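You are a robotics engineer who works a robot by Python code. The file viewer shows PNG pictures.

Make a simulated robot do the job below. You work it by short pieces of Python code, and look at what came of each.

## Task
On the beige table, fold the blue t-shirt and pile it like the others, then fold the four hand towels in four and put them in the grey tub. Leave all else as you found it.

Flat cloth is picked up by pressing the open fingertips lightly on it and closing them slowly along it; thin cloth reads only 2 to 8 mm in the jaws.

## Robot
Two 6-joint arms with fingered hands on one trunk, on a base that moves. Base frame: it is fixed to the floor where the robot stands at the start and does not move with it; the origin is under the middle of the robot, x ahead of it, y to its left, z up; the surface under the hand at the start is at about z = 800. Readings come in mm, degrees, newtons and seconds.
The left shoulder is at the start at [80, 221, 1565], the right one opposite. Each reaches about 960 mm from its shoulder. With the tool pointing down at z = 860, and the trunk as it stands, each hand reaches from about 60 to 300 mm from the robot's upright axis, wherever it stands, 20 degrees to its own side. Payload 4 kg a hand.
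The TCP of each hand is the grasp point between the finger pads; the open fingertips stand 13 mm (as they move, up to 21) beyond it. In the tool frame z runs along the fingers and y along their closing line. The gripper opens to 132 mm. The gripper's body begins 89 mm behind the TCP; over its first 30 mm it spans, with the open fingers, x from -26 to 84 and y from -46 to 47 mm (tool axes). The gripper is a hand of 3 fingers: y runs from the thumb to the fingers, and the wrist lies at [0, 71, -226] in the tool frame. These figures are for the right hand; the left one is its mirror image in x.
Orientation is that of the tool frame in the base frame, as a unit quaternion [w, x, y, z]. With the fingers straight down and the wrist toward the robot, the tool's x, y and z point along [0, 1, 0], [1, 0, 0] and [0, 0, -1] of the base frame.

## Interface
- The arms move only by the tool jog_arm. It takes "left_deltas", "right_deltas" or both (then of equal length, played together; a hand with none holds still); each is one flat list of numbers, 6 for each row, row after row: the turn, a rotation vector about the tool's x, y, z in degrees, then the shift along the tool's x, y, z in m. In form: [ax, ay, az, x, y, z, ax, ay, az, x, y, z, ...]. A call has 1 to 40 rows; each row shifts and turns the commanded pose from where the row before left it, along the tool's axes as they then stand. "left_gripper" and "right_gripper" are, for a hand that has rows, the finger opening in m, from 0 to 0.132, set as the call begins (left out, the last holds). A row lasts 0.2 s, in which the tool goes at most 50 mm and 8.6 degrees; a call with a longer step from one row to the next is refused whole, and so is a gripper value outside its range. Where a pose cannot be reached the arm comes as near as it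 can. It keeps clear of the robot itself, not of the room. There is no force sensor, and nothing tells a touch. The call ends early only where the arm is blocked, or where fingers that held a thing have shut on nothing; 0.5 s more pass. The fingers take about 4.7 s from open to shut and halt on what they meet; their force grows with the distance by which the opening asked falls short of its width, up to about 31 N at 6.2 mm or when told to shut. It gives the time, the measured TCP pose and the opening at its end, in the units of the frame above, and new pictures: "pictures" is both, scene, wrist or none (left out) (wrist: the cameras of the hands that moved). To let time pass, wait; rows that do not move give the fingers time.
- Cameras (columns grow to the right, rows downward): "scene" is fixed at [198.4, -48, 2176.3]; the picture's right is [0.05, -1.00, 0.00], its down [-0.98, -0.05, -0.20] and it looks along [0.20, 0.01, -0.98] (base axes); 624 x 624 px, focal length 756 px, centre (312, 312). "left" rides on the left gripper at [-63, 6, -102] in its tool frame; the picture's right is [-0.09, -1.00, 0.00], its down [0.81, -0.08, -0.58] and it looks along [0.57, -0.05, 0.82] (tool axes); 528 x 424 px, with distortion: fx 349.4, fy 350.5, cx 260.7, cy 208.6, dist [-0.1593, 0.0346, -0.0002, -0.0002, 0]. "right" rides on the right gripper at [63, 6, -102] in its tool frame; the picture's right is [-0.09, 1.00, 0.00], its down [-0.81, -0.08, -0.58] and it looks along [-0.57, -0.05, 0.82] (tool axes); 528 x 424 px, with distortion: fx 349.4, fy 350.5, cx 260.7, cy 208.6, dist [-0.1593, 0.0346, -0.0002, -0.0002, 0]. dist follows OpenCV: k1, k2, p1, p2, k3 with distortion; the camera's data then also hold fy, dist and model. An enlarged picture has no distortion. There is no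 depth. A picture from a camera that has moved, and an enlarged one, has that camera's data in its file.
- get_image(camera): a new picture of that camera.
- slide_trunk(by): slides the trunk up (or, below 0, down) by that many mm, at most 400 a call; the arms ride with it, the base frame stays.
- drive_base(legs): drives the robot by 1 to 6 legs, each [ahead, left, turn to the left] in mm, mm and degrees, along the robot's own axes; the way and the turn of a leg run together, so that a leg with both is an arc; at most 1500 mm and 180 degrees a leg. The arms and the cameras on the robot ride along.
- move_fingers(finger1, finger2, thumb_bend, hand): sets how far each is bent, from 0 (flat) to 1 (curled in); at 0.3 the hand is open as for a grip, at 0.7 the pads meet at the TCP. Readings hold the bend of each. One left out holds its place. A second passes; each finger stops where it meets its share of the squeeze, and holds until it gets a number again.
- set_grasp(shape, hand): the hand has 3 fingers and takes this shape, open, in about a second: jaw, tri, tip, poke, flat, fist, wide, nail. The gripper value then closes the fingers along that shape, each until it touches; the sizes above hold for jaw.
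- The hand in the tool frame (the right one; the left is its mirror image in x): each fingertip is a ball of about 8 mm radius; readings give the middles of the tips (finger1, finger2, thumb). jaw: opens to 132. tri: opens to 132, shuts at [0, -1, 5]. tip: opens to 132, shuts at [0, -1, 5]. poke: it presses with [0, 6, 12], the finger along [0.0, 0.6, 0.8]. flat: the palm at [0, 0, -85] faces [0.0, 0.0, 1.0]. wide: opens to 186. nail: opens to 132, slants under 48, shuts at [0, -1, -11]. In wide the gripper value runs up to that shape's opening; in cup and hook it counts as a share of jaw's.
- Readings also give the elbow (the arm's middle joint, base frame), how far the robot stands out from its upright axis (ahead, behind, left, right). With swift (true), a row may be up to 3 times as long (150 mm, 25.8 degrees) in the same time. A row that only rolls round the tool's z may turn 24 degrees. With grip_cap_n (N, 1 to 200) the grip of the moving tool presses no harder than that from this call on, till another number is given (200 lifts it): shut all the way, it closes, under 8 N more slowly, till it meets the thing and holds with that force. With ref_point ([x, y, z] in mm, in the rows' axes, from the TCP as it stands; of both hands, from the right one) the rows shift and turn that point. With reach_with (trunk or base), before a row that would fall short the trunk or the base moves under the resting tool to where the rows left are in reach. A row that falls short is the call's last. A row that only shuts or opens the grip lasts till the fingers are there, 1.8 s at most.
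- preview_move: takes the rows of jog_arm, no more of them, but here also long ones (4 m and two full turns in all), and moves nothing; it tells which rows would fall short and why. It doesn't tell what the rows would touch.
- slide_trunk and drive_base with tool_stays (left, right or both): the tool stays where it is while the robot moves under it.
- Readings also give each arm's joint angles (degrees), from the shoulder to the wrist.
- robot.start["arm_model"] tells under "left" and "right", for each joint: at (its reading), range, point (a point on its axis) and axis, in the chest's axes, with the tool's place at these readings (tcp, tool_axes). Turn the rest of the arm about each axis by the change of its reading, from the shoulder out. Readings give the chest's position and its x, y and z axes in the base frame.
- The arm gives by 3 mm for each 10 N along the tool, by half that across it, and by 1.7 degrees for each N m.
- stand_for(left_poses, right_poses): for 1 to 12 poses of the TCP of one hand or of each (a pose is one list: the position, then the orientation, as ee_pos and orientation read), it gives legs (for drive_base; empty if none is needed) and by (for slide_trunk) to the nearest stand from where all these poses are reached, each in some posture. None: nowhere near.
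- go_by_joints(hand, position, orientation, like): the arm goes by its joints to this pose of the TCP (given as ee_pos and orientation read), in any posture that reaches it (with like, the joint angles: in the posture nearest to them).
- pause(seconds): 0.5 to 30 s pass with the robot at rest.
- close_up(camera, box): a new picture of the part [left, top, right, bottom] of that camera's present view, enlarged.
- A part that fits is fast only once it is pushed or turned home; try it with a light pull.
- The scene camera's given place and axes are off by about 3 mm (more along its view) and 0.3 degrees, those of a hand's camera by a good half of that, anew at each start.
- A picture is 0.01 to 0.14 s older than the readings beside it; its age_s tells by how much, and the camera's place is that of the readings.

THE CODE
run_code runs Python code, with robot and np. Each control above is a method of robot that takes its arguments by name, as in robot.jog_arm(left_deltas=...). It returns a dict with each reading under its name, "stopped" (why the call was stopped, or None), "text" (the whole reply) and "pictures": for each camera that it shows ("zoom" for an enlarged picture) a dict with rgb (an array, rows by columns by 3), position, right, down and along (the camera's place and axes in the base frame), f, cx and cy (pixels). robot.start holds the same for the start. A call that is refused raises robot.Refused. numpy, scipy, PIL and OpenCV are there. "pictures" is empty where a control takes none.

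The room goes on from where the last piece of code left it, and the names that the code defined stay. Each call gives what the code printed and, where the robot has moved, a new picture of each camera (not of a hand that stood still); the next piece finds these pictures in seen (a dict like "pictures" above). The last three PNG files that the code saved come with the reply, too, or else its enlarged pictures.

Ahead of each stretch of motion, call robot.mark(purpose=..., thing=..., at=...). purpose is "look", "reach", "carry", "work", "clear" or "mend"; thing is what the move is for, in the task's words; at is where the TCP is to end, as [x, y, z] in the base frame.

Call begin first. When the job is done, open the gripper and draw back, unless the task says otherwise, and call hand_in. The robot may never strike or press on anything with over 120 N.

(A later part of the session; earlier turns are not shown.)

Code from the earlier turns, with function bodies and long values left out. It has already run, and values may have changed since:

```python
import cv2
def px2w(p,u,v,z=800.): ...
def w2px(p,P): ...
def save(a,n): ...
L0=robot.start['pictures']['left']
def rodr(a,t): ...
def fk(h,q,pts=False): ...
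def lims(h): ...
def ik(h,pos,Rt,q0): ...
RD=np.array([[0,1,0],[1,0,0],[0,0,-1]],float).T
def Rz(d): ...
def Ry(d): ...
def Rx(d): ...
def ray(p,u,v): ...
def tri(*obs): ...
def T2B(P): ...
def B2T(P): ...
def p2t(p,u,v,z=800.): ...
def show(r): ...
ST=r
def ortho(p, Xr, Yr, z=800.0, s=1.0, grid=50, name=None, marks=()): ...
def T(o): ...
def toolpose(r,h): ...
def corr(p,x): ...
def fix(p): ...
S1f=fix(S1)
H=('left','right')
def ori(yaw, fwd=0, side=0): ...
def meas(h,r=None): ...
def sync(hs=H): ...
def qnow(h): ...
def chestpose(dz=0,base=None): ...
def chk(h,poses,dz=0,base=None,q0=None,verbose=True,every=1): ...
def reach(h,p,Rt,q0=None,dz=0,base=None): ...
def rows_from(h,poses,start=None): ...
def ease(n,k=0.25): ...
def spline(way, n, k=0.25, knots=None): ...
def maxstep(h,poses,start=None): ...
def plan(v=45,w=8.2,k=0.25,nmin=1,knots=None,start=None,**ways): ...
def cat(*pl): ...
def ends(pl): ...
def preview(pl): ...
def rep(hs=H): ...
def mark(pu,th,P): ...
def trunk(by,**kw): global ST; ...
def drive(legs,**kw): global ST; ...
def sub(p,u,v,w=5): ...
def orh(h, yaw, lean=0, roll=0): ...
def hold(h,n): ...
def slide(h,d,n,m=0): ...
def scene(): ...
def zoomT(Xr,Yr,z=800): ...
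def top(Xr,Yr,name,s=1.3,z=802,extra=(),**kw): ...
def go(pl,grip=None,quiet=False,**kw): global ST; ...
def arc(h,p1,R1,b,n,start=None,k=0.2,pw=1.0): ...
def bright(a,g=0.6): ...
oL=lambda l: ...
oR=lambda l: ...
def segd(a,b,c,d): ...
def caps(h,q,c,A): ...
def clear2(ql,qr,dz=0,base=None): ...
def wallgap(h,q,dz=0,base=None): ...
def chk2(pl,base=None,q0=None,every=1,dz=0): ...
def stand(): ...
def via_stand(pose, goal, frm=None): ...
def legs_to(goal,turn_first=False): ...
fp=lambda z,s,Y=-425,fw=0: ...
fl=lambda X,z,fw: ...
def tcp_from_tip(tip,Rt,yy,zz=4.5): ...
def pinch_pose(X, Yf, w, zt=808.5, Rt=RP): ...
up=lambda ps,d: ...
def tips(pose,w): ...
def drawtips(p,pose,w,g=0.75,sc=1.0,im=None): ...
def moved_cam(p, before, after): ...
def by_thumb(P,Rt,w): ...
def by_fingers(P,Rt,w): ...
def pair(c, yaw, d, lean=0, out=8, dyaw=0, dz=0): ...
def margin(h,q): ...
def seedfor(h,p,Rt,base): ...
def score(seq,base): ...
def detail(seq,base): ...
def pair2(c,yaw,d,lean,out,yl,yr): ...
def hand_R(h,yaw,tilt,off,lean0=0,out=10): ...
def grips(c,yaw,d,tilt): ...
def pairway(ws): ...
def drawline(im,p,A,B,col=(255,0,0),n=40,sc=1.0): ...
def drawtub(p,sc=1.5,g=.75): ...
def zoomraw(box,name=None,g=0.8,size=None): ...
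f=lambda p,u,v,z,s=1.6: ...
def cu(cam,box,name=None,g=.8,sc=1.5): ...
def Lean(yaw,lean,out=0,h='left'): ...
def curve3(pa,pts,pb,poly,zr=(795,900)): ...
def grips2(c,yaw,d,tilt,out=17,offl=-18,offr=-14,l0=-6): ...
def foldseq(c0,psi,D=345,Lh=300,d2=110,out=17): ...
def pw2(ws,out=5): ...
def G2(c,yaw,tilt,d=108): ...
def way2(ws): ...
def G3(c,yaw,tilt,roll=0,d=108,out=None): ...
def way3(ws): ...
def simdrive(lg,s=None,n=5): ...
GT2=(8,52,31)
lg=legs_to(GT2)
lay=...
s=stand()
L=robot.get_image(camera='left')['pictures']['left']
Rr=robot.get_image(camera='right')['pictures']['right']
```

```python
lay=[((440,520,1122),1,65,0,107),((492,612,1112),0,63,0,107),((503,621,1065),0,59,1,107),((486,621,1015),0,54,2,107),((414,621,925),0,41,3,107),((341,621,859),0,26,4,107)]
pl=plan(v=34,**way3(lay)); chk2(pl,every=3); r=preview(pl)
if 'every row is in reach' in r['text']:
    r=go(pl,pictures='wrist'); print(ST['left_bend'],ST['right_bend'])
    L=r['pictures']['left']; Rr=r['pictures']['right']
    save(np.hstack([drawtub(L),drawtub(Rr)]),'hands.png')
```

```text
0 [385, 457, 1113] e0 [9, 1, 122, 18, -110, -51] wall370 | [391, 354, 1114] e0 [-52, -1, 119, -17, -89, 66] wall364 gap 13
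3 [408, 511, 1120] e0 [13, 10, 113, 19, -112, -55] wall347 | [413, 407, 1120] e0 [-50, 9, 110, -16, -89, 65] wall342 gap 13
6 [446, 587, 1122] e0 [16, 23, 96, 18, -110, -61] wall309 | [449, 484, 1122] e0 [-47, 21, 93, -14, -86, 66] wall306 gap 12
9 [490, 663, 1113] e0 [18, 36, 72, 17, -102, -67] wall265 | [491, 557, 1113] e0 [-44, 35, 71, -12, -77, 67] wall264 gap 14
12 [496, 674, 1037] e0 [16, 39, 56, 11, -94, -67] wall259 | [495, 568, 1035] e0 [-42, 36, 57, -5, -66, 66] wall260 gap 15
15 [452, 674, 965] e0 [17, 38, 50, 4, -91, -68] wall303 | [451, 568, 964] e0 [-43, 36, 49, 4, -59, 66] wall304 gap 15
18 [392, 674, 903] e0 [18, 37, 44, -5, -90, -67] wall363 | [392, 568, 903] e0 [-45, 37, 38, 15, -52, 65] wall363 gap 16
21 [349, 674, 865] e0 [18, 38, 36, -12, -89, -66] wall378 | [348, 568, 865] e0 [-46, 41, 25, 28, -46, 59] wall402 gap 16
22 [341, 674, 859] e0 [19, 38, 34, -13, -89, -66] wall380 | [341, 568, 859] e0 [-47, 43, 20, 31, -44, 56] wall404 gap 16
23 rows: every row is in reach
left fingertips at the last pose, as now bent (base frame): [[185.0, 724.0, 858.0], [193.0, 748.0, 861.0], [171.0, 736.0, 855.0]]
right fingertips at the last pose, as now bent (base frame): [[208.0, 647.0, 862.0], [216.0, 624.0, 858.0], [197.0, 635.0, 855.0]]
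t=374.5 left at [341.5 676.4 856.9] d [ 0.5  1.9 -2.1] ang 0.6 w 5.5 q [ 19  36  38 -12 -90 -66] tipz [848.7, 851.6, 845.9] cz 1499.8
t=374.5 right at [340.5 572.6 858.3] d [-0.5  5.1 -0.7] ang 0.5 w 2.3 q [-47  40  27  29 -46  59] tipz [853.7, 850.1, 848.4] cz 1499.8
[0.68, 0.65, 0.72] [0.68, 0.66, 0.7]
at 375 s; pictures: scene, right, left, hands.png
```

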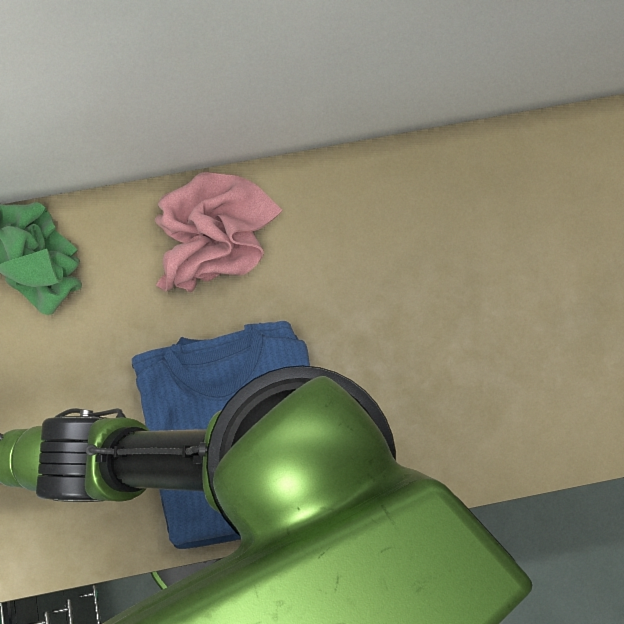

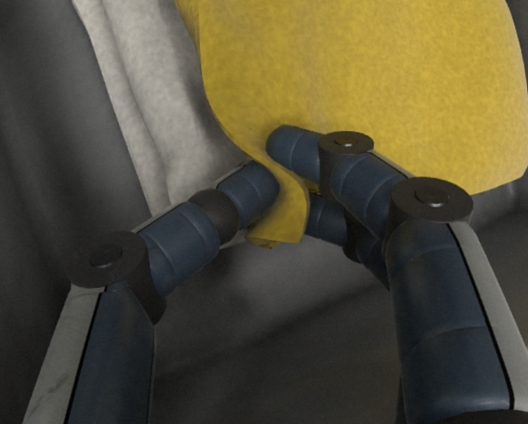

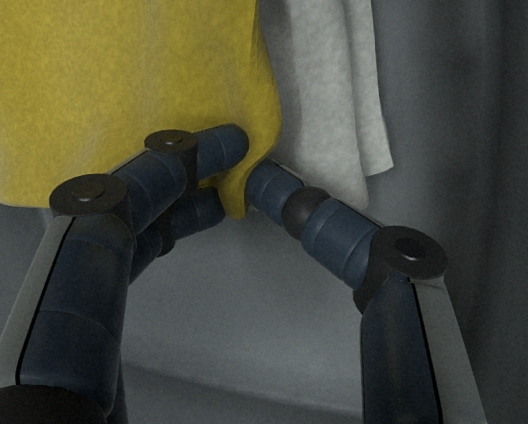

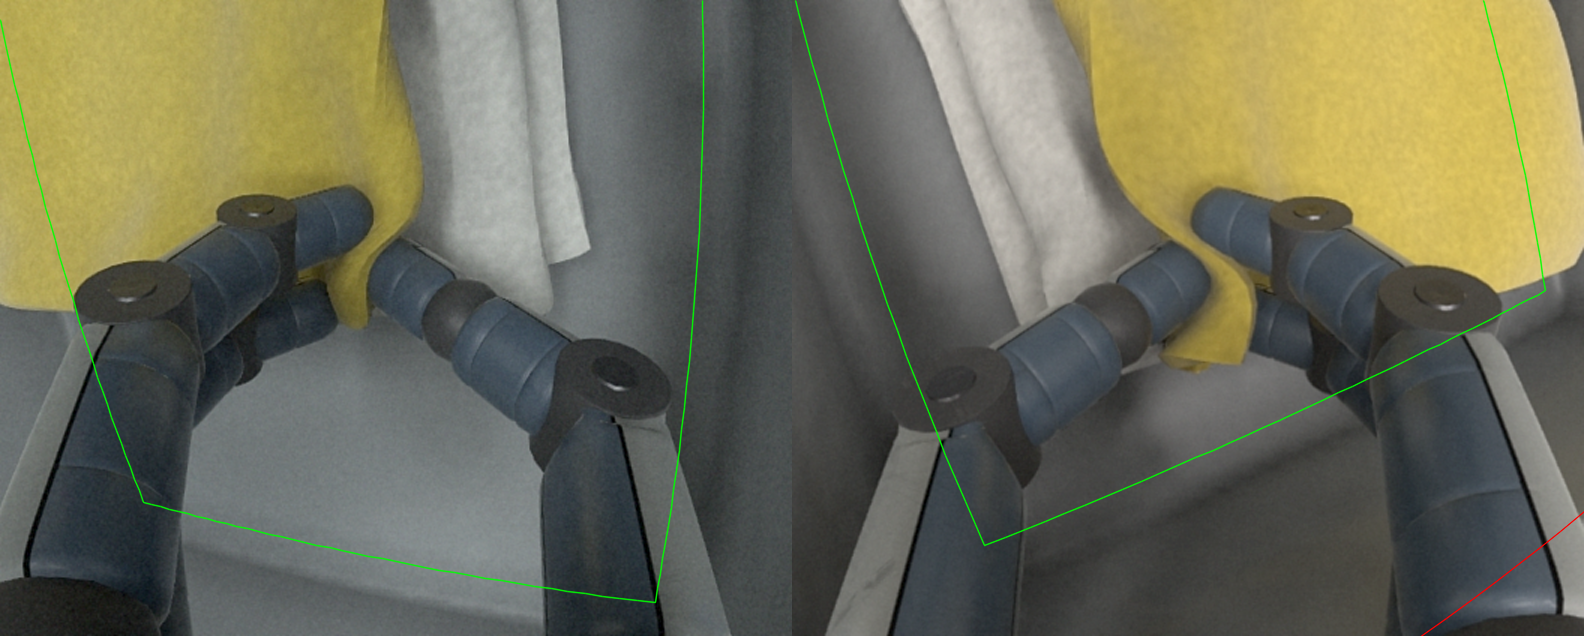

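```python
pl=cat({h:hold(h,7) for h in H},plan(v=30,**way3([((343,621,890),0,25,4,110),((355,615,960),0,33,4,118),((375,600,1010),0,42,4,130)])))
chk2(pl,every=4); r=preview(pl)
if 'every row is in reach' in r['text']:
    mark('clear','yellow hand towel',(375,600,1010))
    r=go(pl,grip={'left':44,'right':44},pictures='wrist')
    L=r['pictures']['left']; Rr=r['pictures']['right']
    a=ortho([L],(220,600),(470,870),z=835,s=1.6); b=ortho([Rr],(220,600),(470,870),z=835,s=1.6)
    save(bright(np.hstack([a,b]),.8),'o.png')
```

```text
0 [341, 674, 859] e0 [18, 37, 37, -13, -90, -66] wall380 | [341, 568, 859] e0 [-47, 40, 28, 29, -47, 59] wall404 gap 16
4 [341, 674, 859] e0 [18, 37, 37, -13, -90, -66] wall380 | [341, 568, 859] e0 [-47, 40, 28, 29, -47, 59] wall404 gap 16
8 [344, 676, 898] e0 [18, 34, 49, -13, -99, -68] wall377 | [344, 565, 899] e0 [-46, 33, 46, 25, -58, 65] wall402 gap 20
12 [369, 668, 998] e0 [20, 28, 75, -3, -109, -70] wall386 | [369, 541, 998] e0 [-48, 25, 74, 8, -73, 73] wall386 gap 32
13 [375, 665, 1010] e0 [20, 27, 77, -1, -110, -70] wall380 | [375, 535, 1010] e0 [-48, 24, 77, 6, -75, 72] wall380 gap 36
14 rows: every row is in reach
left fingertips at the last pose, as now bent (base frame): [[220.0, 723.0, 1012.0], [225.0, 747.0, 1018.0], [207.0, 736.0, 1006.0]]
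right fingertips at the last pose, as now bent (base frame): [[247.0, 623.0, 1017.0], [256.0, 600.0, 1013.0], [239.0, 612.0, 1006.0]]
t=379.5 left at [ 375.1  666.9 1009.7] d [ 0.1  1.9 -0.3] ang 0.5 w 44.9 q [  20   27   78   -1 -110  -70] tipz [1017.0, 1014.6, 979.7] cz 1499.8
t=379.5 right at [ 374.7  537.3 1009.6] d [-0.3  2.3 -0.4] ang 0.3 w 45.2 q [-48  24  77   6 -75  73] tipz [1022.5, 1011.5, 981.0] cz 1499.8
at 380 s; pictures: scene, right, left, o.png
```

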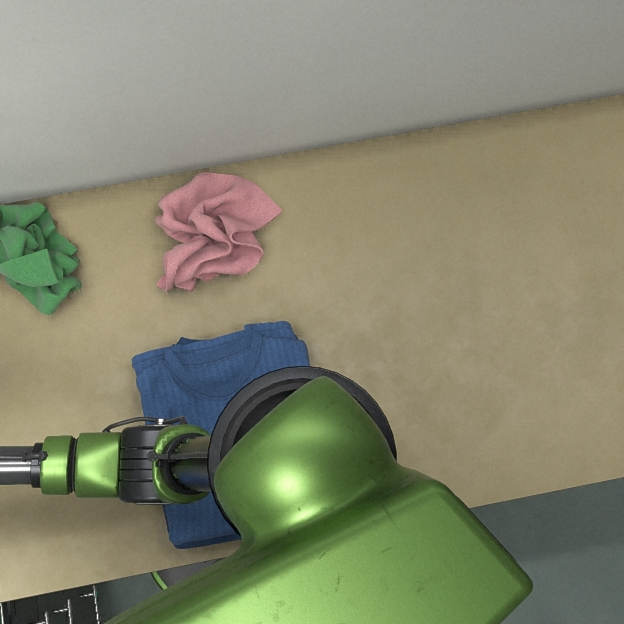

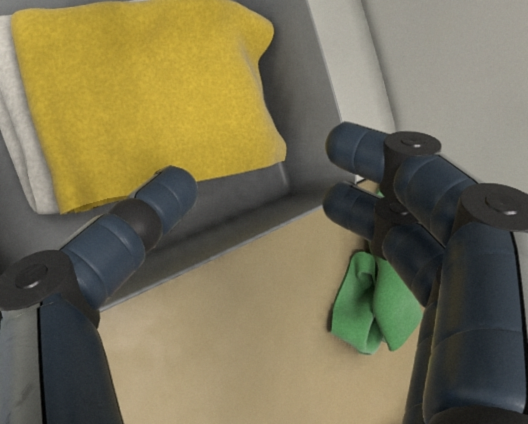

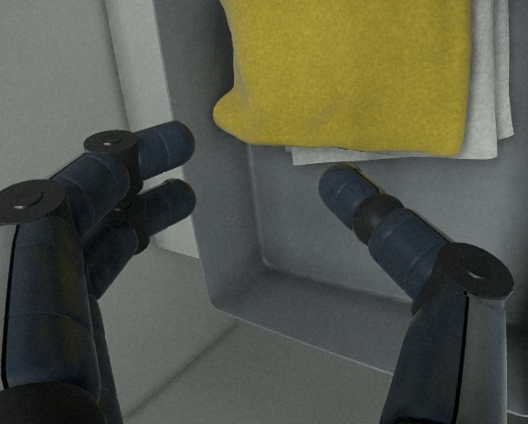

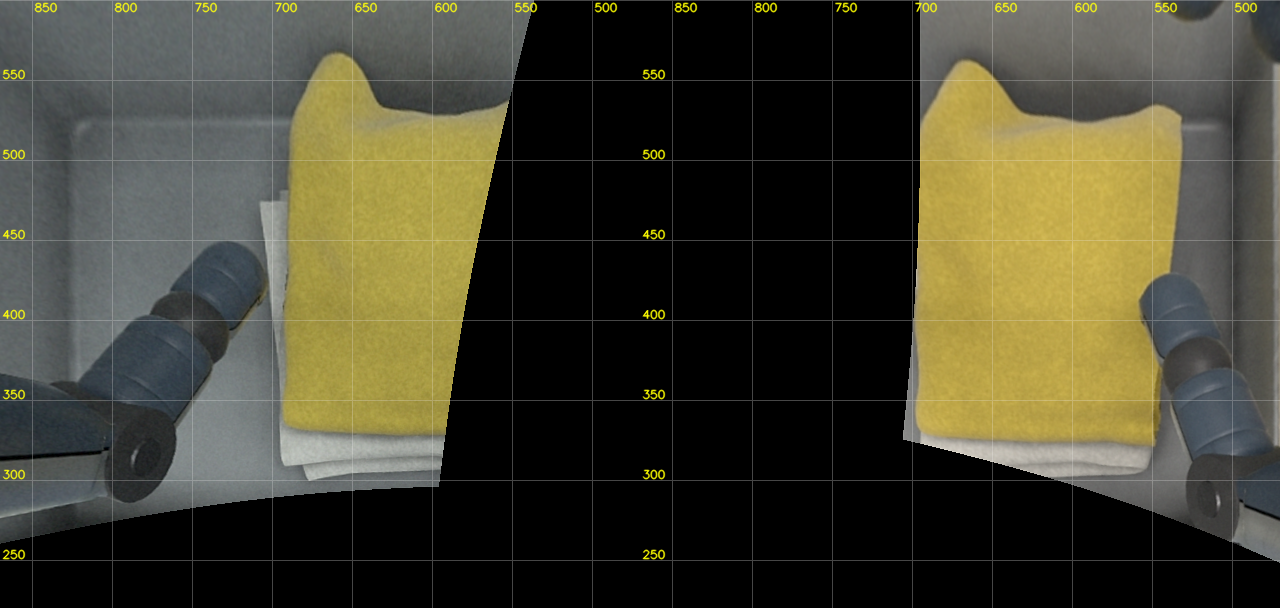

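```python
za=cu('left',[190,0,340,170],None); zb=cu('right',[190,0,320,190],None)
save(np.hstack([cv2.resize(bright(p['rgb'],.8),None,fx=1.5,fy=1.5,interpolation=cv2.INTER_CUBIC) for p in (za,zb)]),'a.png')
print(T(tri((L,214,113),(Rr,273,28))),T(tri((L,234,85),(Rr,260,62))),T(tri((L,462,155),(Rr,15,12))))
```

```text
(array([539.1, 654. , 860.1]), [0.3, 0.3]) (array([533.4, 631. , 833.7]), [0.1, 0.1]) (array([331.3, 690.6, 844.8]), [0.8, 0.8])
at 380 s; pictures: a.png
```

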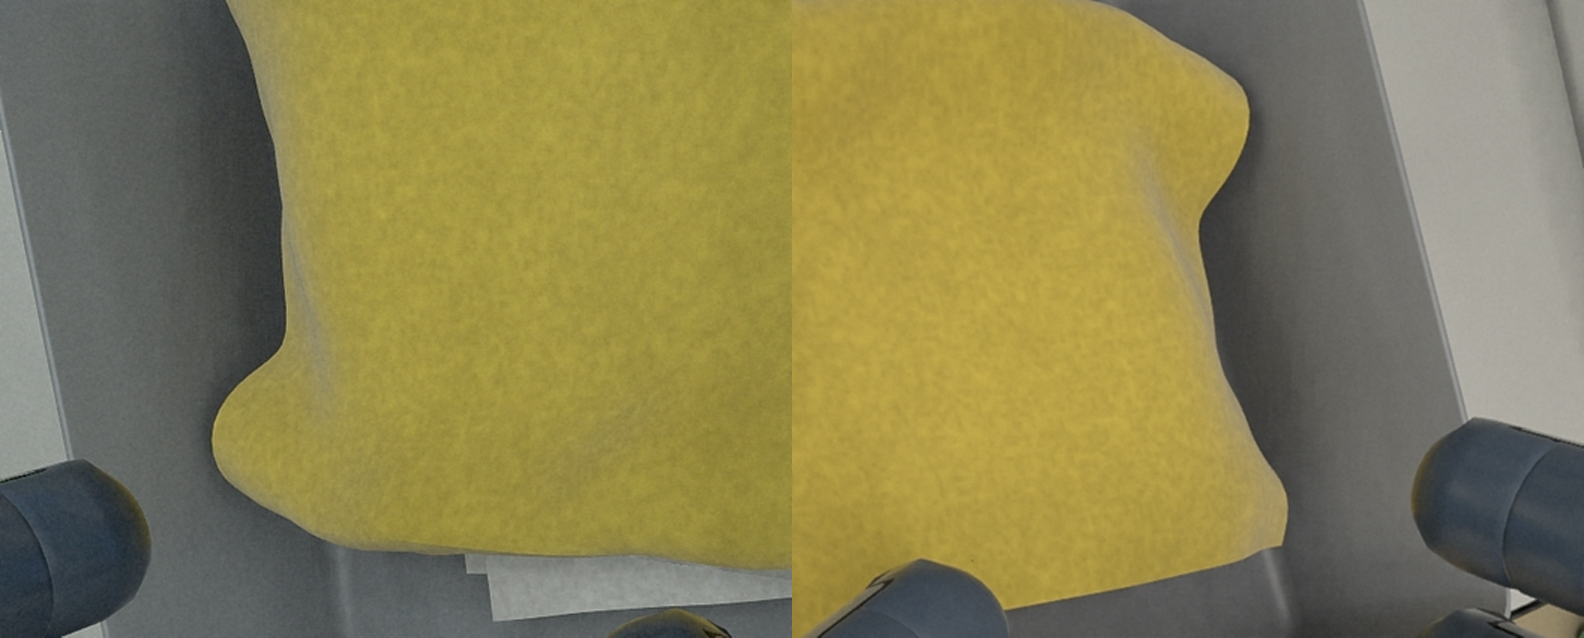

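```python
im=cv2.resize(bright(L0['rgb'],.7)[70:350,100:420],None,fx=3.2,fy=3.2,interpolation=cv2.INTER_CUBIC); save(im,'a.png')
Zg=zoomraw([0,195,125,320],None)
print('C1',T(tri((L0,258,195),(Zg,374/1.6,428/1.6))))
E=curve3(Zg,np.array([(374,428),(300,450),(220,474),(140,498),(60,526)])/1.6,L0,[(258,195),(270,230),(282,265),(293,297)])
print(); S_=curve3(Zg,np.array([(374,428),(392,485),(410,545),(430,610),(462,680)])/1.6,L0,[(258,195),(290,187),(325,178),(350,170),(378,158)])
```

```text
C1 (array([654.7, 294.7, 859.9]), [0.7, 0.7])
[653.  293.3 866.5] res 0.2
[650.8 310.  867. ] res 0.2
[648.1 327.8 868.5] res 0.1
[645.5 345.7 869.5] res 0.2
[643.4 365.  866.5] res 0.2

[655.3 295.2 860. ] res 2.6
[642.  293.4 858. ] res 0.3
[626.9 290.8 859. ] res 0.3
[611.3 288.5 858. ] res 0.2
[594.  283.5 857.5] res 0.2
at 380 s; pictures: a.png
```

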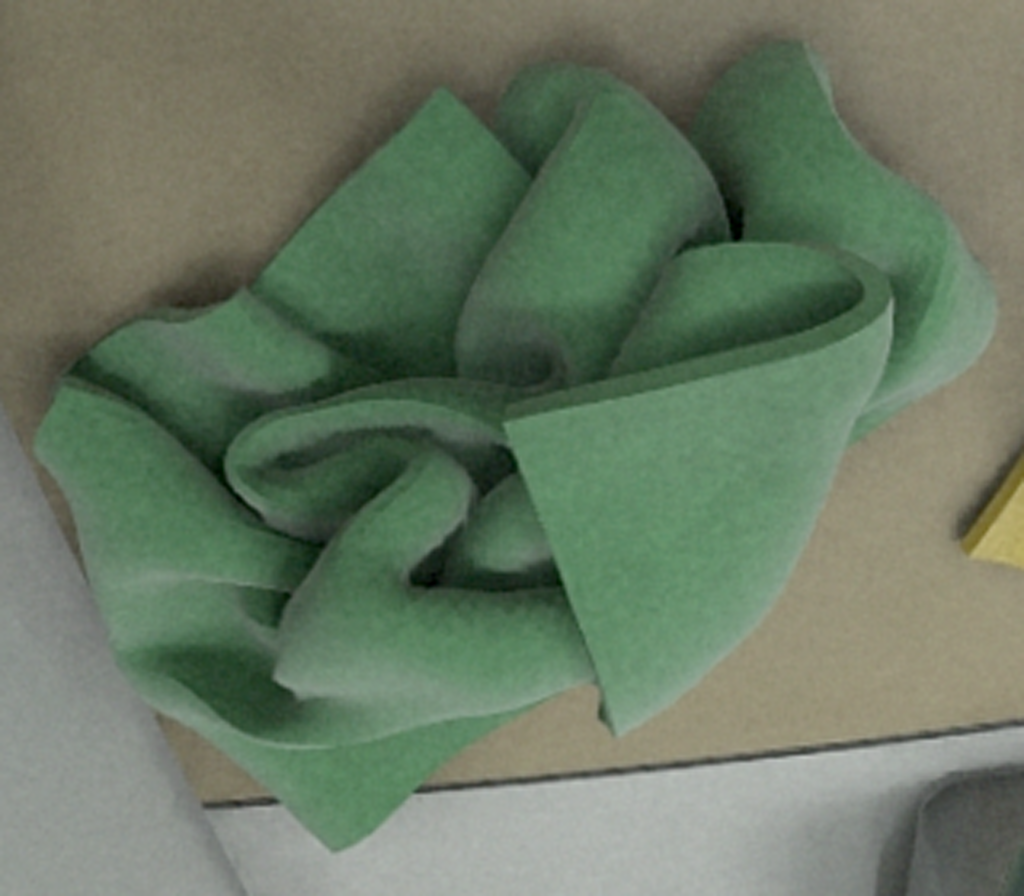

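```python
U=curve3(Zg,np.array([(500,640),(500,590),(470,560),(425,540)])/1.6,L0,np.array([(860,275),(820,250),(760,243),(680,258),(650,310),(615,370)])/3.2+[100,70])
def RC(yaw,lean,side=0):  # side: about the closing axis, fingertips away from the right hand's camera side if negative
    return Rz(yaw)@Ry(-lean)@Rx(side)@RD
s=stand()
for side in (0,10,20):
  for yw in (-85,-75):
    Rc=RC(yw,-30,side); P=by_fingers((640,279,850.5),Rc,36); q,e=reach('right',*P,seedfor('right',*P,s)); print(side,yw,P[0].round(),e,q.round(),'wall',round(wallgap('right',q)),np.round(tips(P,36)).tolist())
```

```text
[601.1 273.6 859. ] res 0.5
[613.5 272.9 856.5] res 0.1
[624.4 280.9 848.5] res 0.2
[630.6 290.1 849.5] res 0.1
0 -85 [638. 299. 868.] 1.2419217524719243e-12 [  5.  28.  40.  77. -65.  75.] wall 52 [[652.0, 280.0, 850.0], [628.0, 278.0, 850.0], [636.0, 324.0, 878.0]]
0 -75 [635. 298. 868.] 2.53143811321402e-13 [  6.  39.  21.  77. -72.  64.] wall 35 [[652.0, 282.0, 850.0], [628.0, 276.0, 850.0], [628.0, 323.0, 878.0]]
10 -85 [637. 299. 868.] 5.122101451382188e-13 [  4.  20.  53.  78. -56.  73.] wall 72 [[652.0, 279.0, 852.0], [628.0, 279.0, 849.0], [636.0, 324.0, 878.0]]
10 -75 [634. 298. 868.] 3.28992018371304e-13 [  5.  25.  45.  77. -67.  67.] wall 66 [[652.0, 281.0, 852.0], [628.0, 277.0, 849.0], [628.0, 323.0, 878.0]]
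20 -85 [637. 299. 868.] 2.246685429190205e-13 [  1.  14.  60.  81. -47.  66.] wall 94 [[651.0, 278.0, 854.0], [629.0, 280.0, 847.0], [636.0, 324.0, 878.0]]
20 -75 [633. 298. 868.] 4.4107348397354916e-13 [  4.  18.  55.  80. -59.  62.] wall 86 [[651.0, 280.0, 854.0], [629.0, 278.0, 847.0], [628.0, 323.0, 878.0]]
at 380 s; pictures: none, as the robot has not moved
```

```python
Rc=RC(-85,-30,8); PC=by_fingers((643.5,275,850.5),Rc,38); print(PC[0],np.round(tips(PC,38)).tolist())
pre=(PC[0]+[-2,-28,22],Rc)
pl=plan(right=[(np.array([470,400,1010.]),Rz(-35)@Ry(-20)@Rx(22)@RD),(np.array([590,290,955.]),RC(-72,-16,14)),pre])
chk2(pl,every=2); r=preview(pl)
if 'every row is in reach' in r['text']:
    mark('reach','green hand towel',PC[0])
    r=go(pl,grip={'right':38},pictures='wrist'); Rr=r['pictures']['right']
    ZA=cu('right',[110,30,400,262],None); save(drawtips(ZA,PC,38,sc=2),'a.png')
```

```text
[640.98461599 295.76680955 868.28798652] [[655.0, 275.0, 852.0], [632.0, 275.0, 849.0], [639.0, 322.0, 879.0]]
0 [385, 520, 1010] e0 [-47, 23, 79, 7, -77, 74] wall370 gap 52
2 [423, 462, 1010] e0 [-40, 19, 87, 12, -83, 80] wall332 gap 108
4 [467, 403, 1010] e0 [-31, 18, 91, 19, -89, 88] wall288 gap 176
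6 [506, 361, 1004] e0 [-22, 15, 94, 29, -86, 92] wall244 gap 247
8 [541, 326, 988] e0 [-12, 12, 93, 39, -80, 95] wall193 gap 315
10 [578, 298, 964] e0 [-4, 12, 87, 49, -74, 95] wall140 gap 318
12 [617, 277, 924] e0 [4, 14, 75, 63, -67, 89] wall91 gap 318
14 [639, 268, 890] e0 [7, 17, 62, 74, -63, 80] wall66 gap 318
15 rows: every row is in reach
right fingertips at the last pose, as now bent (base frame): [[578.0, 392.0, 871.0], [555.0, 387.0, 869.0], [549.0, 439.0, 902.0]]
t=384.0 right at [639.4 270.1 889.5] d [ 0.4  2.3 -0.8] ang 0.1 w 38.2 q [  7  16  63  74 -63  80] tipz [865.8, 861.8, 892.1] cz 1499.8
at 384 s; pictures: scene, right, a.png
```

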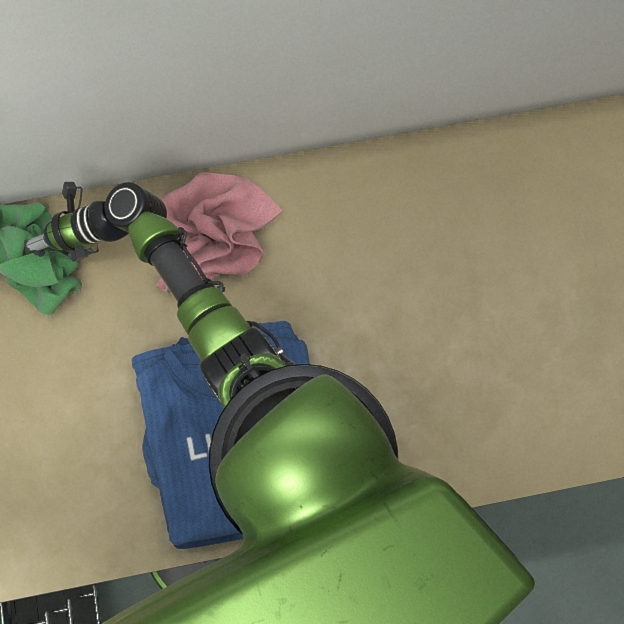

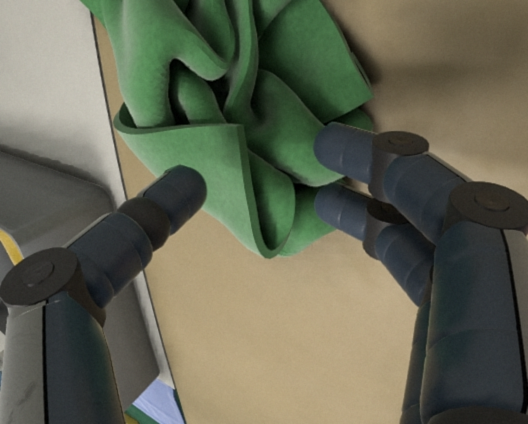

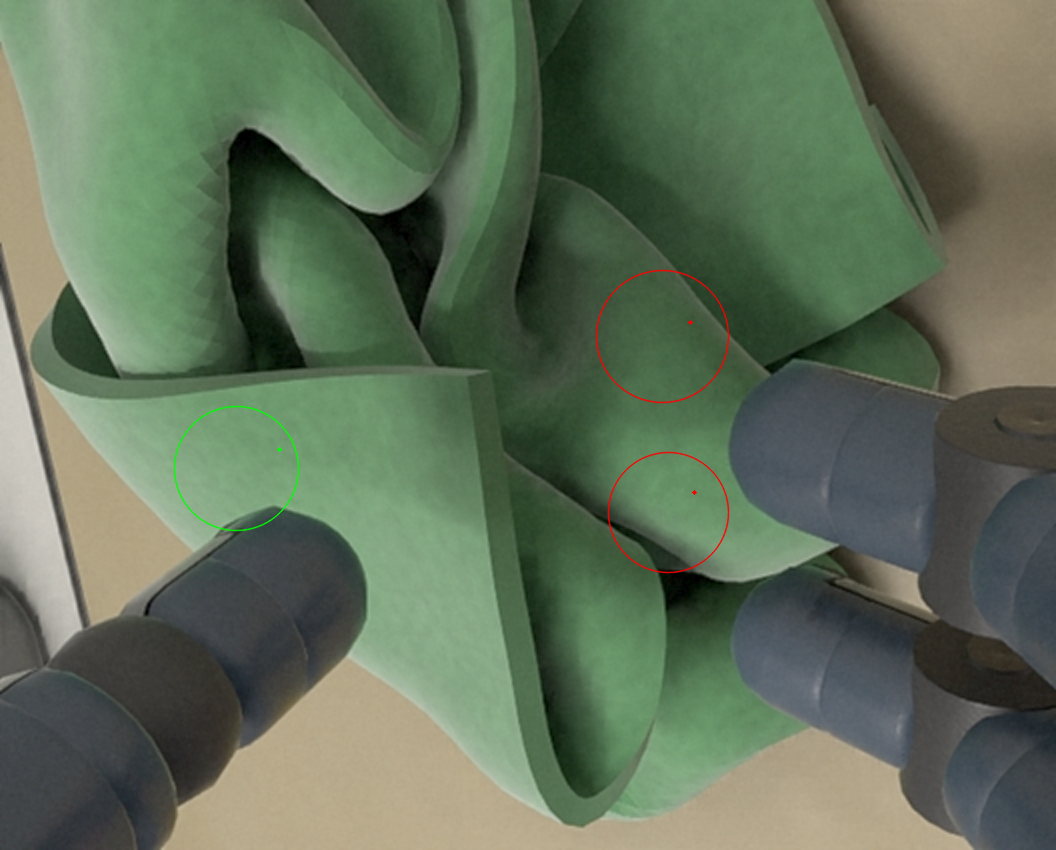

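```python
print(T(tri((ZA,487/2,372/2),(Zg,376/1.6,428/1.6))))
U=curve3(ZA,np.array([(662,640),(655,572),(600,520),(550,485),(510,457)])/2,Zg,np.array([(497,680),(502,620),(497,580),(470,560),(420,537),(370,515)])/1.6)
print(); S_=curve3(ZA,np.array([(472,380),(486,500),(500,620),(520,730)])/2,Zg,np.array([(374,428),(392,485),(410,545),(430,610),(462,680)])/1.6)
print(); U=curve3(ZA,np.array([(600,195),(680,280),(760,365)])/2,Zg,np.array([(385,447),(450,450),(510,470),(560,497),(620,535)])/1.6)
```

```text
(array([652.7, 292.3, 865.8]), [0.7, 0.7])
[611.3 275.8 847.5] res 0.2
[621.2 277.7 846.5] res 0.5
[627.9 285.7 848. ] res 0.4
[632.5 292.5 850. ] res 0.4
[636.1 297.9 851.5] res 0.5

[651.6 292.9 867. ] res 0.2
[637.8 290.  869.5] res 0.5
[622.7 287.3 871.5] res 0.4
[607.3 284.5 872. ] res 0.4

[665.  303.  816.5] res 0.3
[656.4 284.6 827. ] res 0.3
[647.  270.8 830. ] res 0.2
at 384 s; pictures: none, as the robot has not moved
```

```python
PC=by_fingers((641,273,855.5),Rc,38); print(PC[0])
pl=plan(v=14,right=[PC]); go(pl,quiet=True)
r=go({'right':slide('right',[-1,10,-2],4,4)},grip={'right':0},pictures='wrist'); print(ST['right_bend'])
cu('right',[130,60,400,280],'b.png')
```

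```text
[638.48461599 293.76680955 873.28798652]
t=387.5 right at [637.5 306.3 870.1] d [ 0.   2.5 -1.2] ang 0.2 w 0.0 q [  3  21  53  77 -58  75] tipz [857.2, 853.4, 863.5] cz 1499.8
[0.72, 0.71, 0.7]
at 388 s; pictures: scene, right, b.png
```

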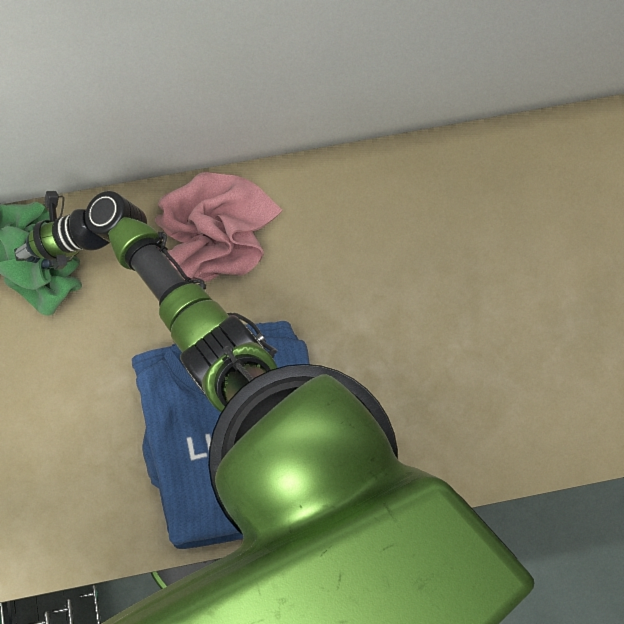

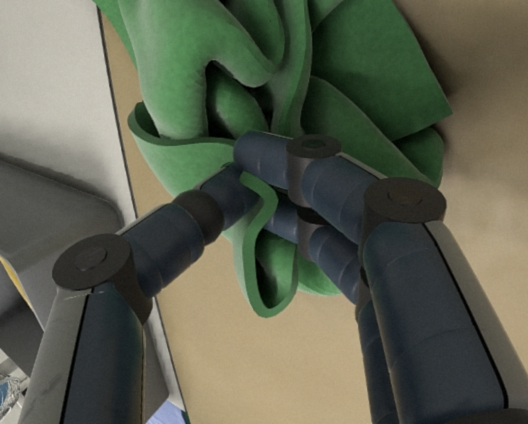

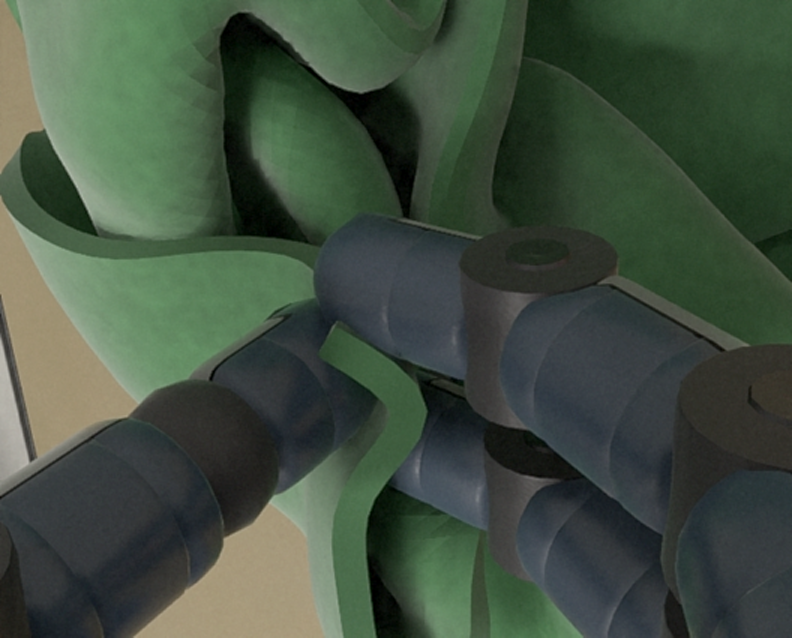

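```python
def Rzx(z,x):
    z=np.array(z,float); z/=np.linalg.norm(z); x=np.array(x,float); x-=z*(x@z); x/=np.linalg.norm(x); return np.column_stack([x,np.cross(z,x),z])
ways=[(np.array([605,298,935.]),Rzx((.25,.55,-.8),(1,0,.2))),(np.array([500,280,965.]),Rzx((.5,.5,-.7),(.6,.1,.6))),(np.array([370,265,930.]),Rzx((.58,.42,-.7),(.55,.3,.7)))]
pl=plan(v=36,right=ways,left=[(np.array([420,560,1010.]),Lean(-10,40,10,'left')),(np.array([470,470,1010.]),Lean(-35,38,5,'left'))])
chk2(pl,every=2); r=preview(pl)
```

```text
0 [632, 303, 886] e0 [3, 18, 59, 76, -57, 77] wall76 | [378, 656, 1010] e0 [19, 27, 78, -1, -110, -69] wall377 gap 318
2 [607, 298, 934] e0 [1, 8, 79, 73, -54, 82] wall116 | [392, 621, 1010] e0 [16, 24, 82, 1, -112, -65] wall363 gap 318
4 [569, 291, 953] e0 [-2, 0, 91, 67, -53, 79] wall169 | [409, 583, 1010] e0 [13, 21, 85, 3, -113, -60] wall346 gap 282
6 [523, 283, 964] e0 [-8, -8, 101, 61, -50, 74] wall232 | [426, 548, 1010] e0 [9, 20, 87, 4, -113, -57] wall329 gap 230
8 [471, 276, 962] e0 [-15, -15, 107, 53, -45, 73] wall284 | [443, 516, 1010] e0 [5, 21, 87, 3, -113, -61] wall312 gap 190
10 [408, 269, 945] e0 [-27, -21, 110, 41, -37, 81] wall347 | [460, 486, 1010] e0 [0, 22, 85, 1, -112, -65] wall295 gap 175
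12 [370, 265, 930] e0 [-36, -23, 110, 29, -31, 91] wall385 | [470, 470, 1010] e0 [-2, 23, 84, 0, -111, -67] wall285 gap 157
13 rows: every row is in reach
left fingertips at the last pose, as now bent (base frame): [[366.0, 547.0, 1026.0], [375.0, 569.0, 1024.0], [325.0, 576.0, 987.0]]
right fingertips at the last pose, as now bent (base frame): [[305.0, 354.0, 935.0], [296.0, 342.0, 916.0], [293.0, 354.0, 927.0]]
at 388 s; pictures: scene
```

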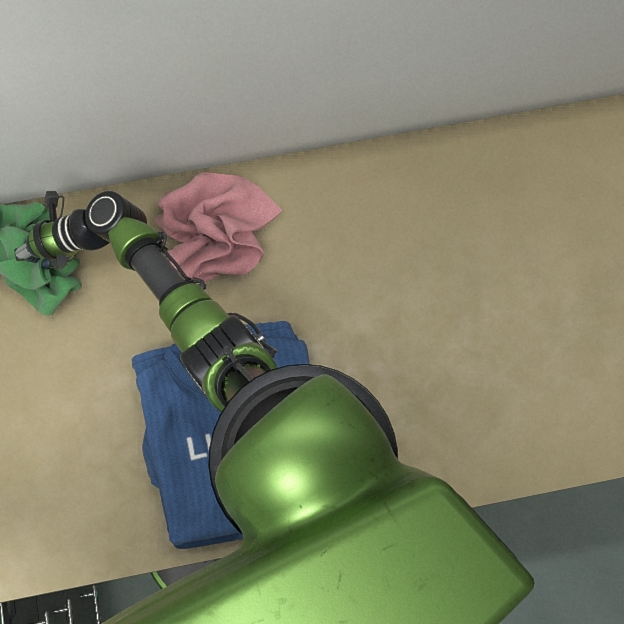

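```python
mark('work','green hand towel',(370,265,930))
r=go(pl,grip={'left':34},pictures='wrist'); print(ST['right_bend'])
L=r['pictures']['left']; Rr=r['pictures']['right']
zz=zoomraw([0,200,200,400],'z.png',size=1.5)
```

```text
t=391.7 right at [370.4 267.  929.2] d [ 0.4  2.  -0.8] ang 0.4 w 0.0 q [-36 -23 110  29 -31  91] tipz [927.6, 908.3, 919.5] cz 1499.8
t=391.7 left at [ 469.5  471.4 1010. ] d [-0.5  1.4  0. ] ang 0.3 w 34.7 q [  -2   22   85    0 -111  -68] tipz [1014.7, 1012.9, 982.6] cz 1499.8
[0.74, 0.72, 0.71]
at 392 s; pictures: scene, right, left, z.png
```

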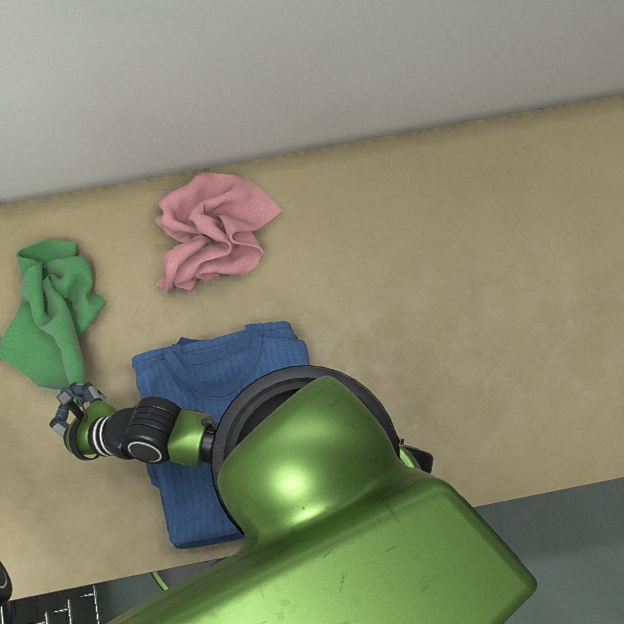

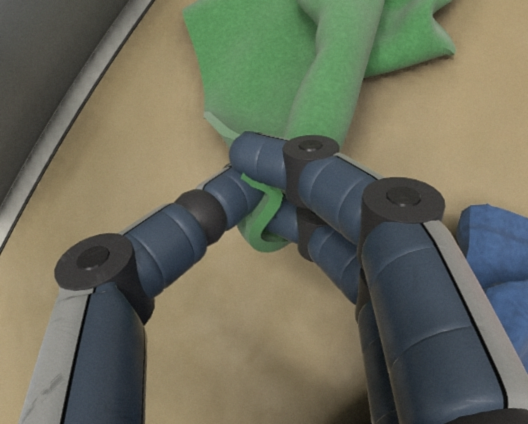

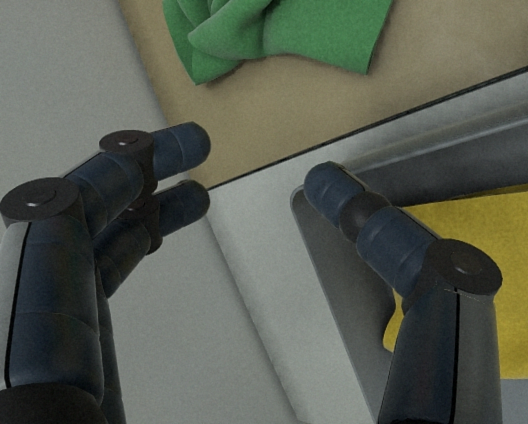

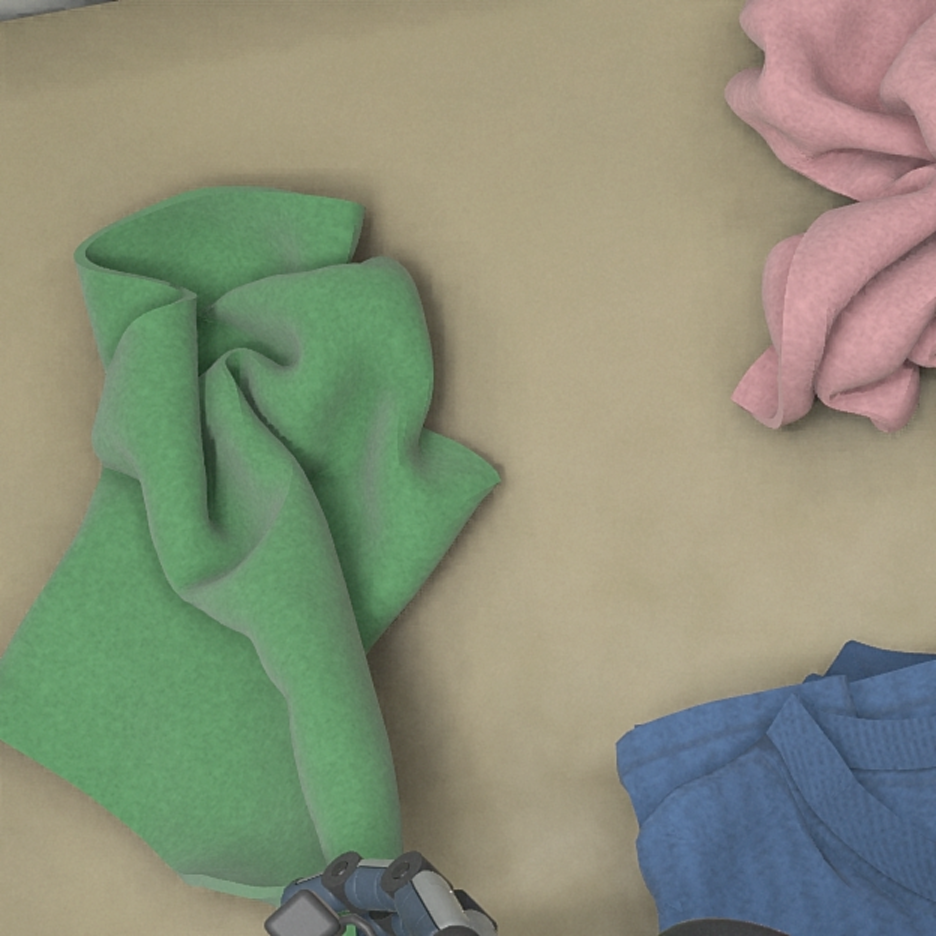

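```python
za=cu('left',[290,0,430,112],None); zb=cu('right',[140,0,300,150],None)
save(np.hstack([cv2.resize(bright(p['rgb'],.8),None,fx=1.4,fy=1.4,interpolation=cv2.INTER_CUBIC) for p in (za,zb)]),'a.png')
print(T(tri((L,367,72),(Rr,183,13))))
print([p2t(zz,u/1.5,v/1.5,805).round() for u,v in [(0,738),(95,800),(180,872),(0,660),(95,490)]])
```

```text
(array([494.2, 428.1, 809. ]), [2.6, 2.6])
[array([485., 420., 805.]), array([454., 386., 805.]), array([420., 357., 805.]), array([516., 417., 805.]), array([577., 372., 805.])]
at 392 s; pictures: a.png
```

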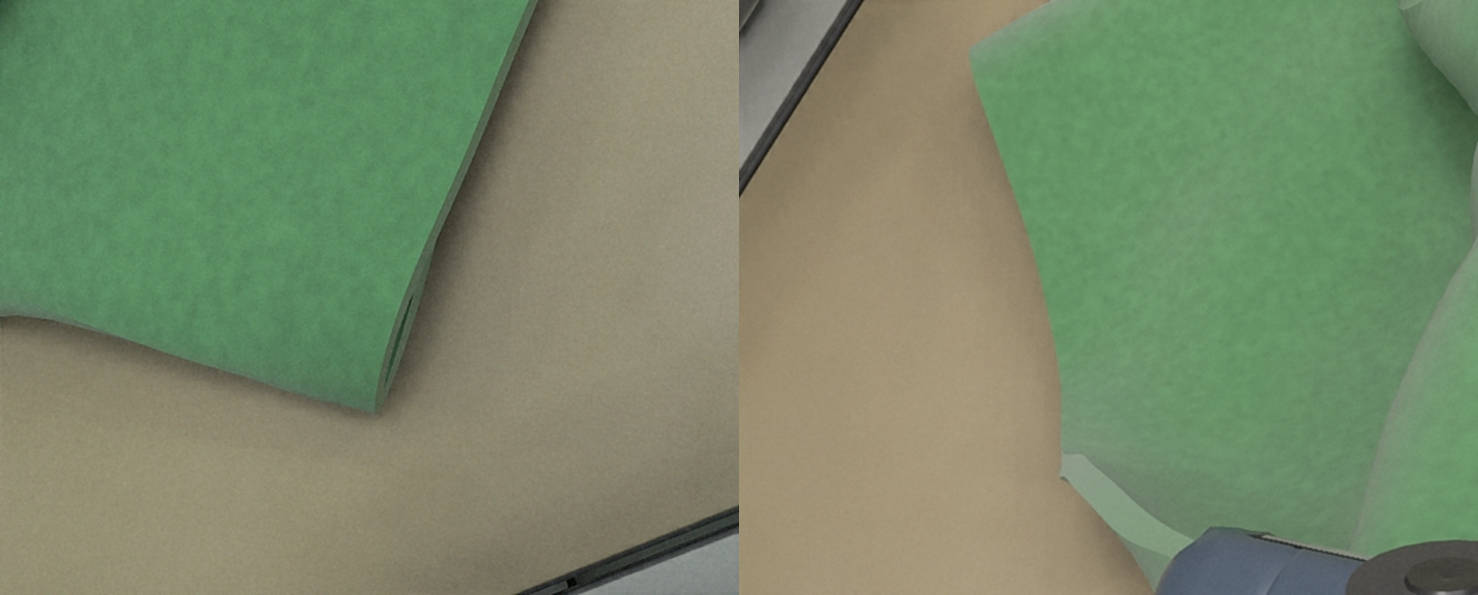

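```python
ways=[(np.array([405,292,1020.]),Rzx((.62,.48,-.62),(.5,.3,.75))),(np.array([440,320,1105.]),Rzx((.68,.52,-.5),(.4,.3,.85)))]
pl=plan(v=36,right=ways); chk2(pl,every=2); r=preview(pl)
if 'every row is in reach' in r['text']:
    r=go(pl,pictures='wrist'); print(ST['right_bend'])
    L=robot.get_image(camera='left')['pictures']['left']; Rr=r['pictures']['right']
    zz=zoomraw([0,200,200,400],'z.png',size=1.5); save(bright(L['rgb'],.75),'l.png')
```

```text
0 [376, 270, 946] e0 [-35, -23, 112, 29, -33, 90] wall379 gap 151
2 [399, 287, 1004] e0 [-32, -21, 118, 29, -40, 88] wall356 gap 131
4 [422, 305, 1061] e0 [-30, -17, 123, 28, -45, 86] wall333 gap 117
6 [440, 320, 1105] e0 [-29, -14, 125, 27, -49, 84] wall315 gap 103
7 rows: every row is in reach
right fingertips at the last pose, as now bent (base frame): [[357.0, 424.0, 1112.0], [354.0, 413.0, 1090.0], [348.0, 422.0, 1102.0]]
t=393.7 right at [ 439.3  321.8 1104. ] d [-0.7  1.8 -1. ] ang 0.3 w 0.0 q [-30 -14 126  26 -49  85] tipz [1104.7, 1082.6, 1094.4] cz 1499.8
[0.74, 0.72, 0.71]
at 394 s; pictures: scene, right, z.png, l.png
```

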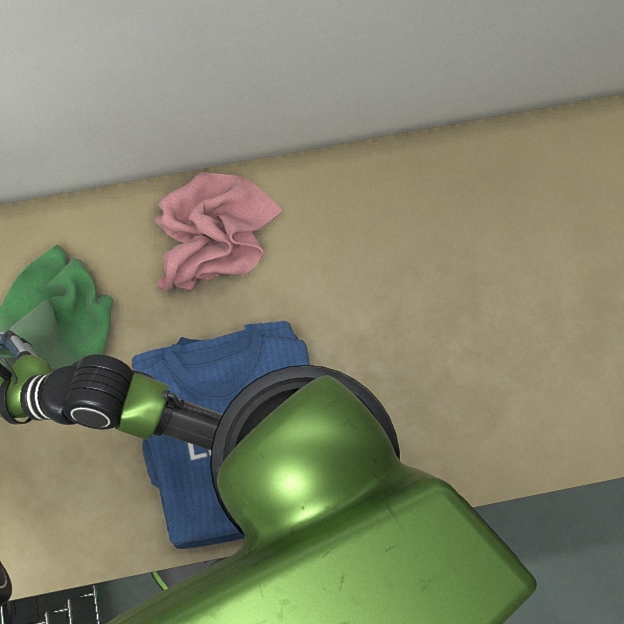

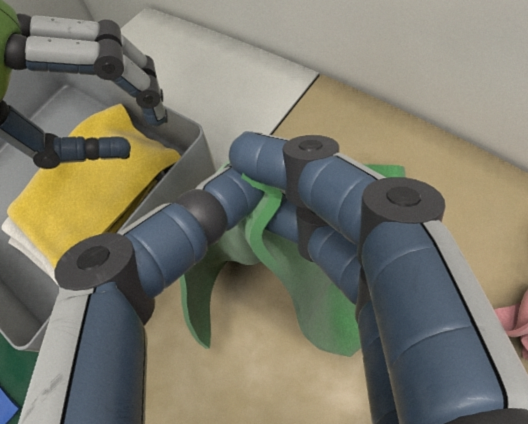

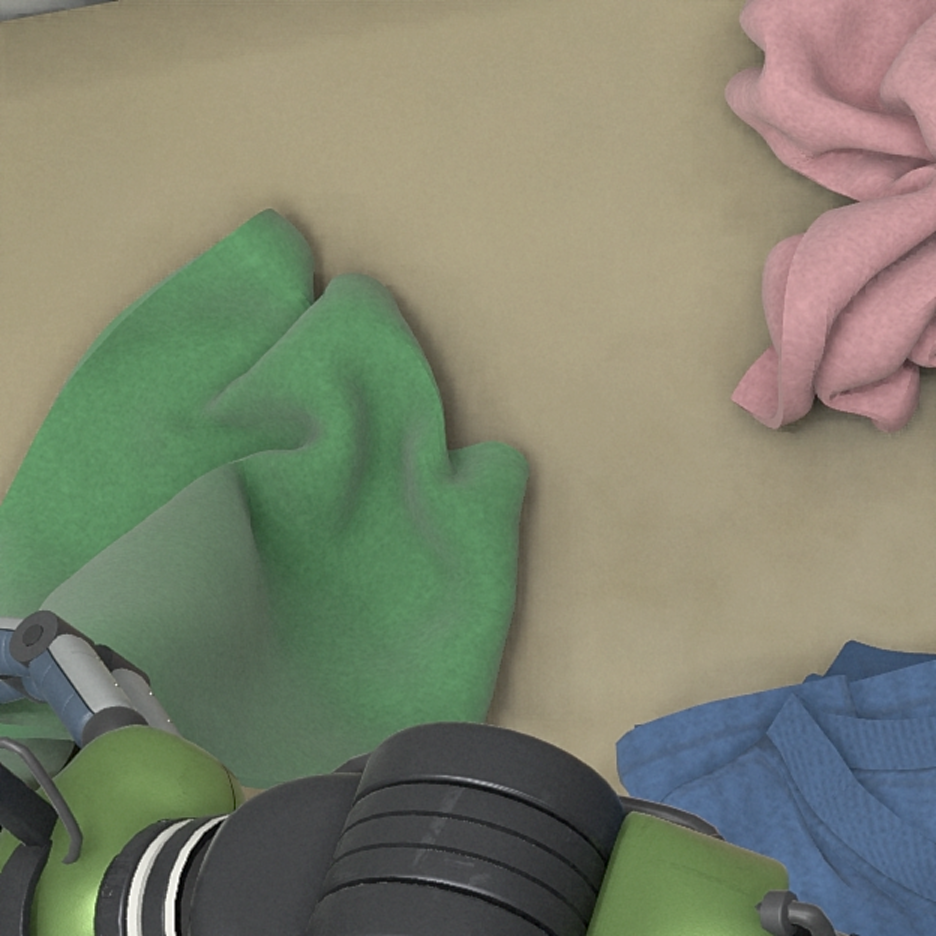

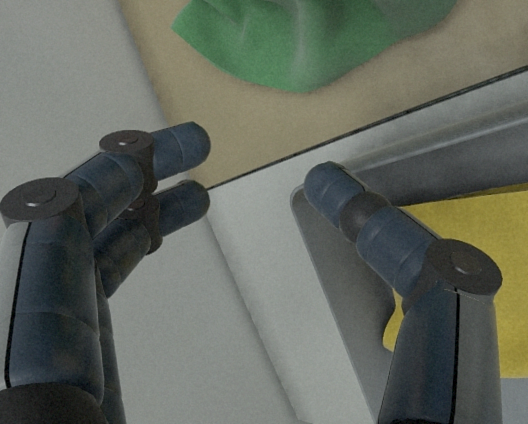

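```python
zb=cu('right',[150,215,330,365],'a.png',sc=1.8); za=cu('left',[340,0,500,100],'b.png')
for z in (805,820,835,850,865): P=p2t(Rr,208,347,z); print(P.round(),round(np.linalg.norm(P-meas('right')[0])), w2px(L,T2B(P)).round(), w2px(S1f,T2B(P)).round())
```

```text
[359. 368. 805.] 313 [ 525. -108.] [ 37. 421.]
[360. 364. 820.] 298 [ 521. -122.] [ 35. 419.]
[362. 361. 835.] 283 [ 516. -138.] [ 34. 417.]
[363. 358. 850.] 268 [ 512. -157.] [ 33. 415.]
[365. 355. 865.] 253 [ 507. -179.] [ 31. 414.]
at 396 s; pictures: a.png, b.png
```

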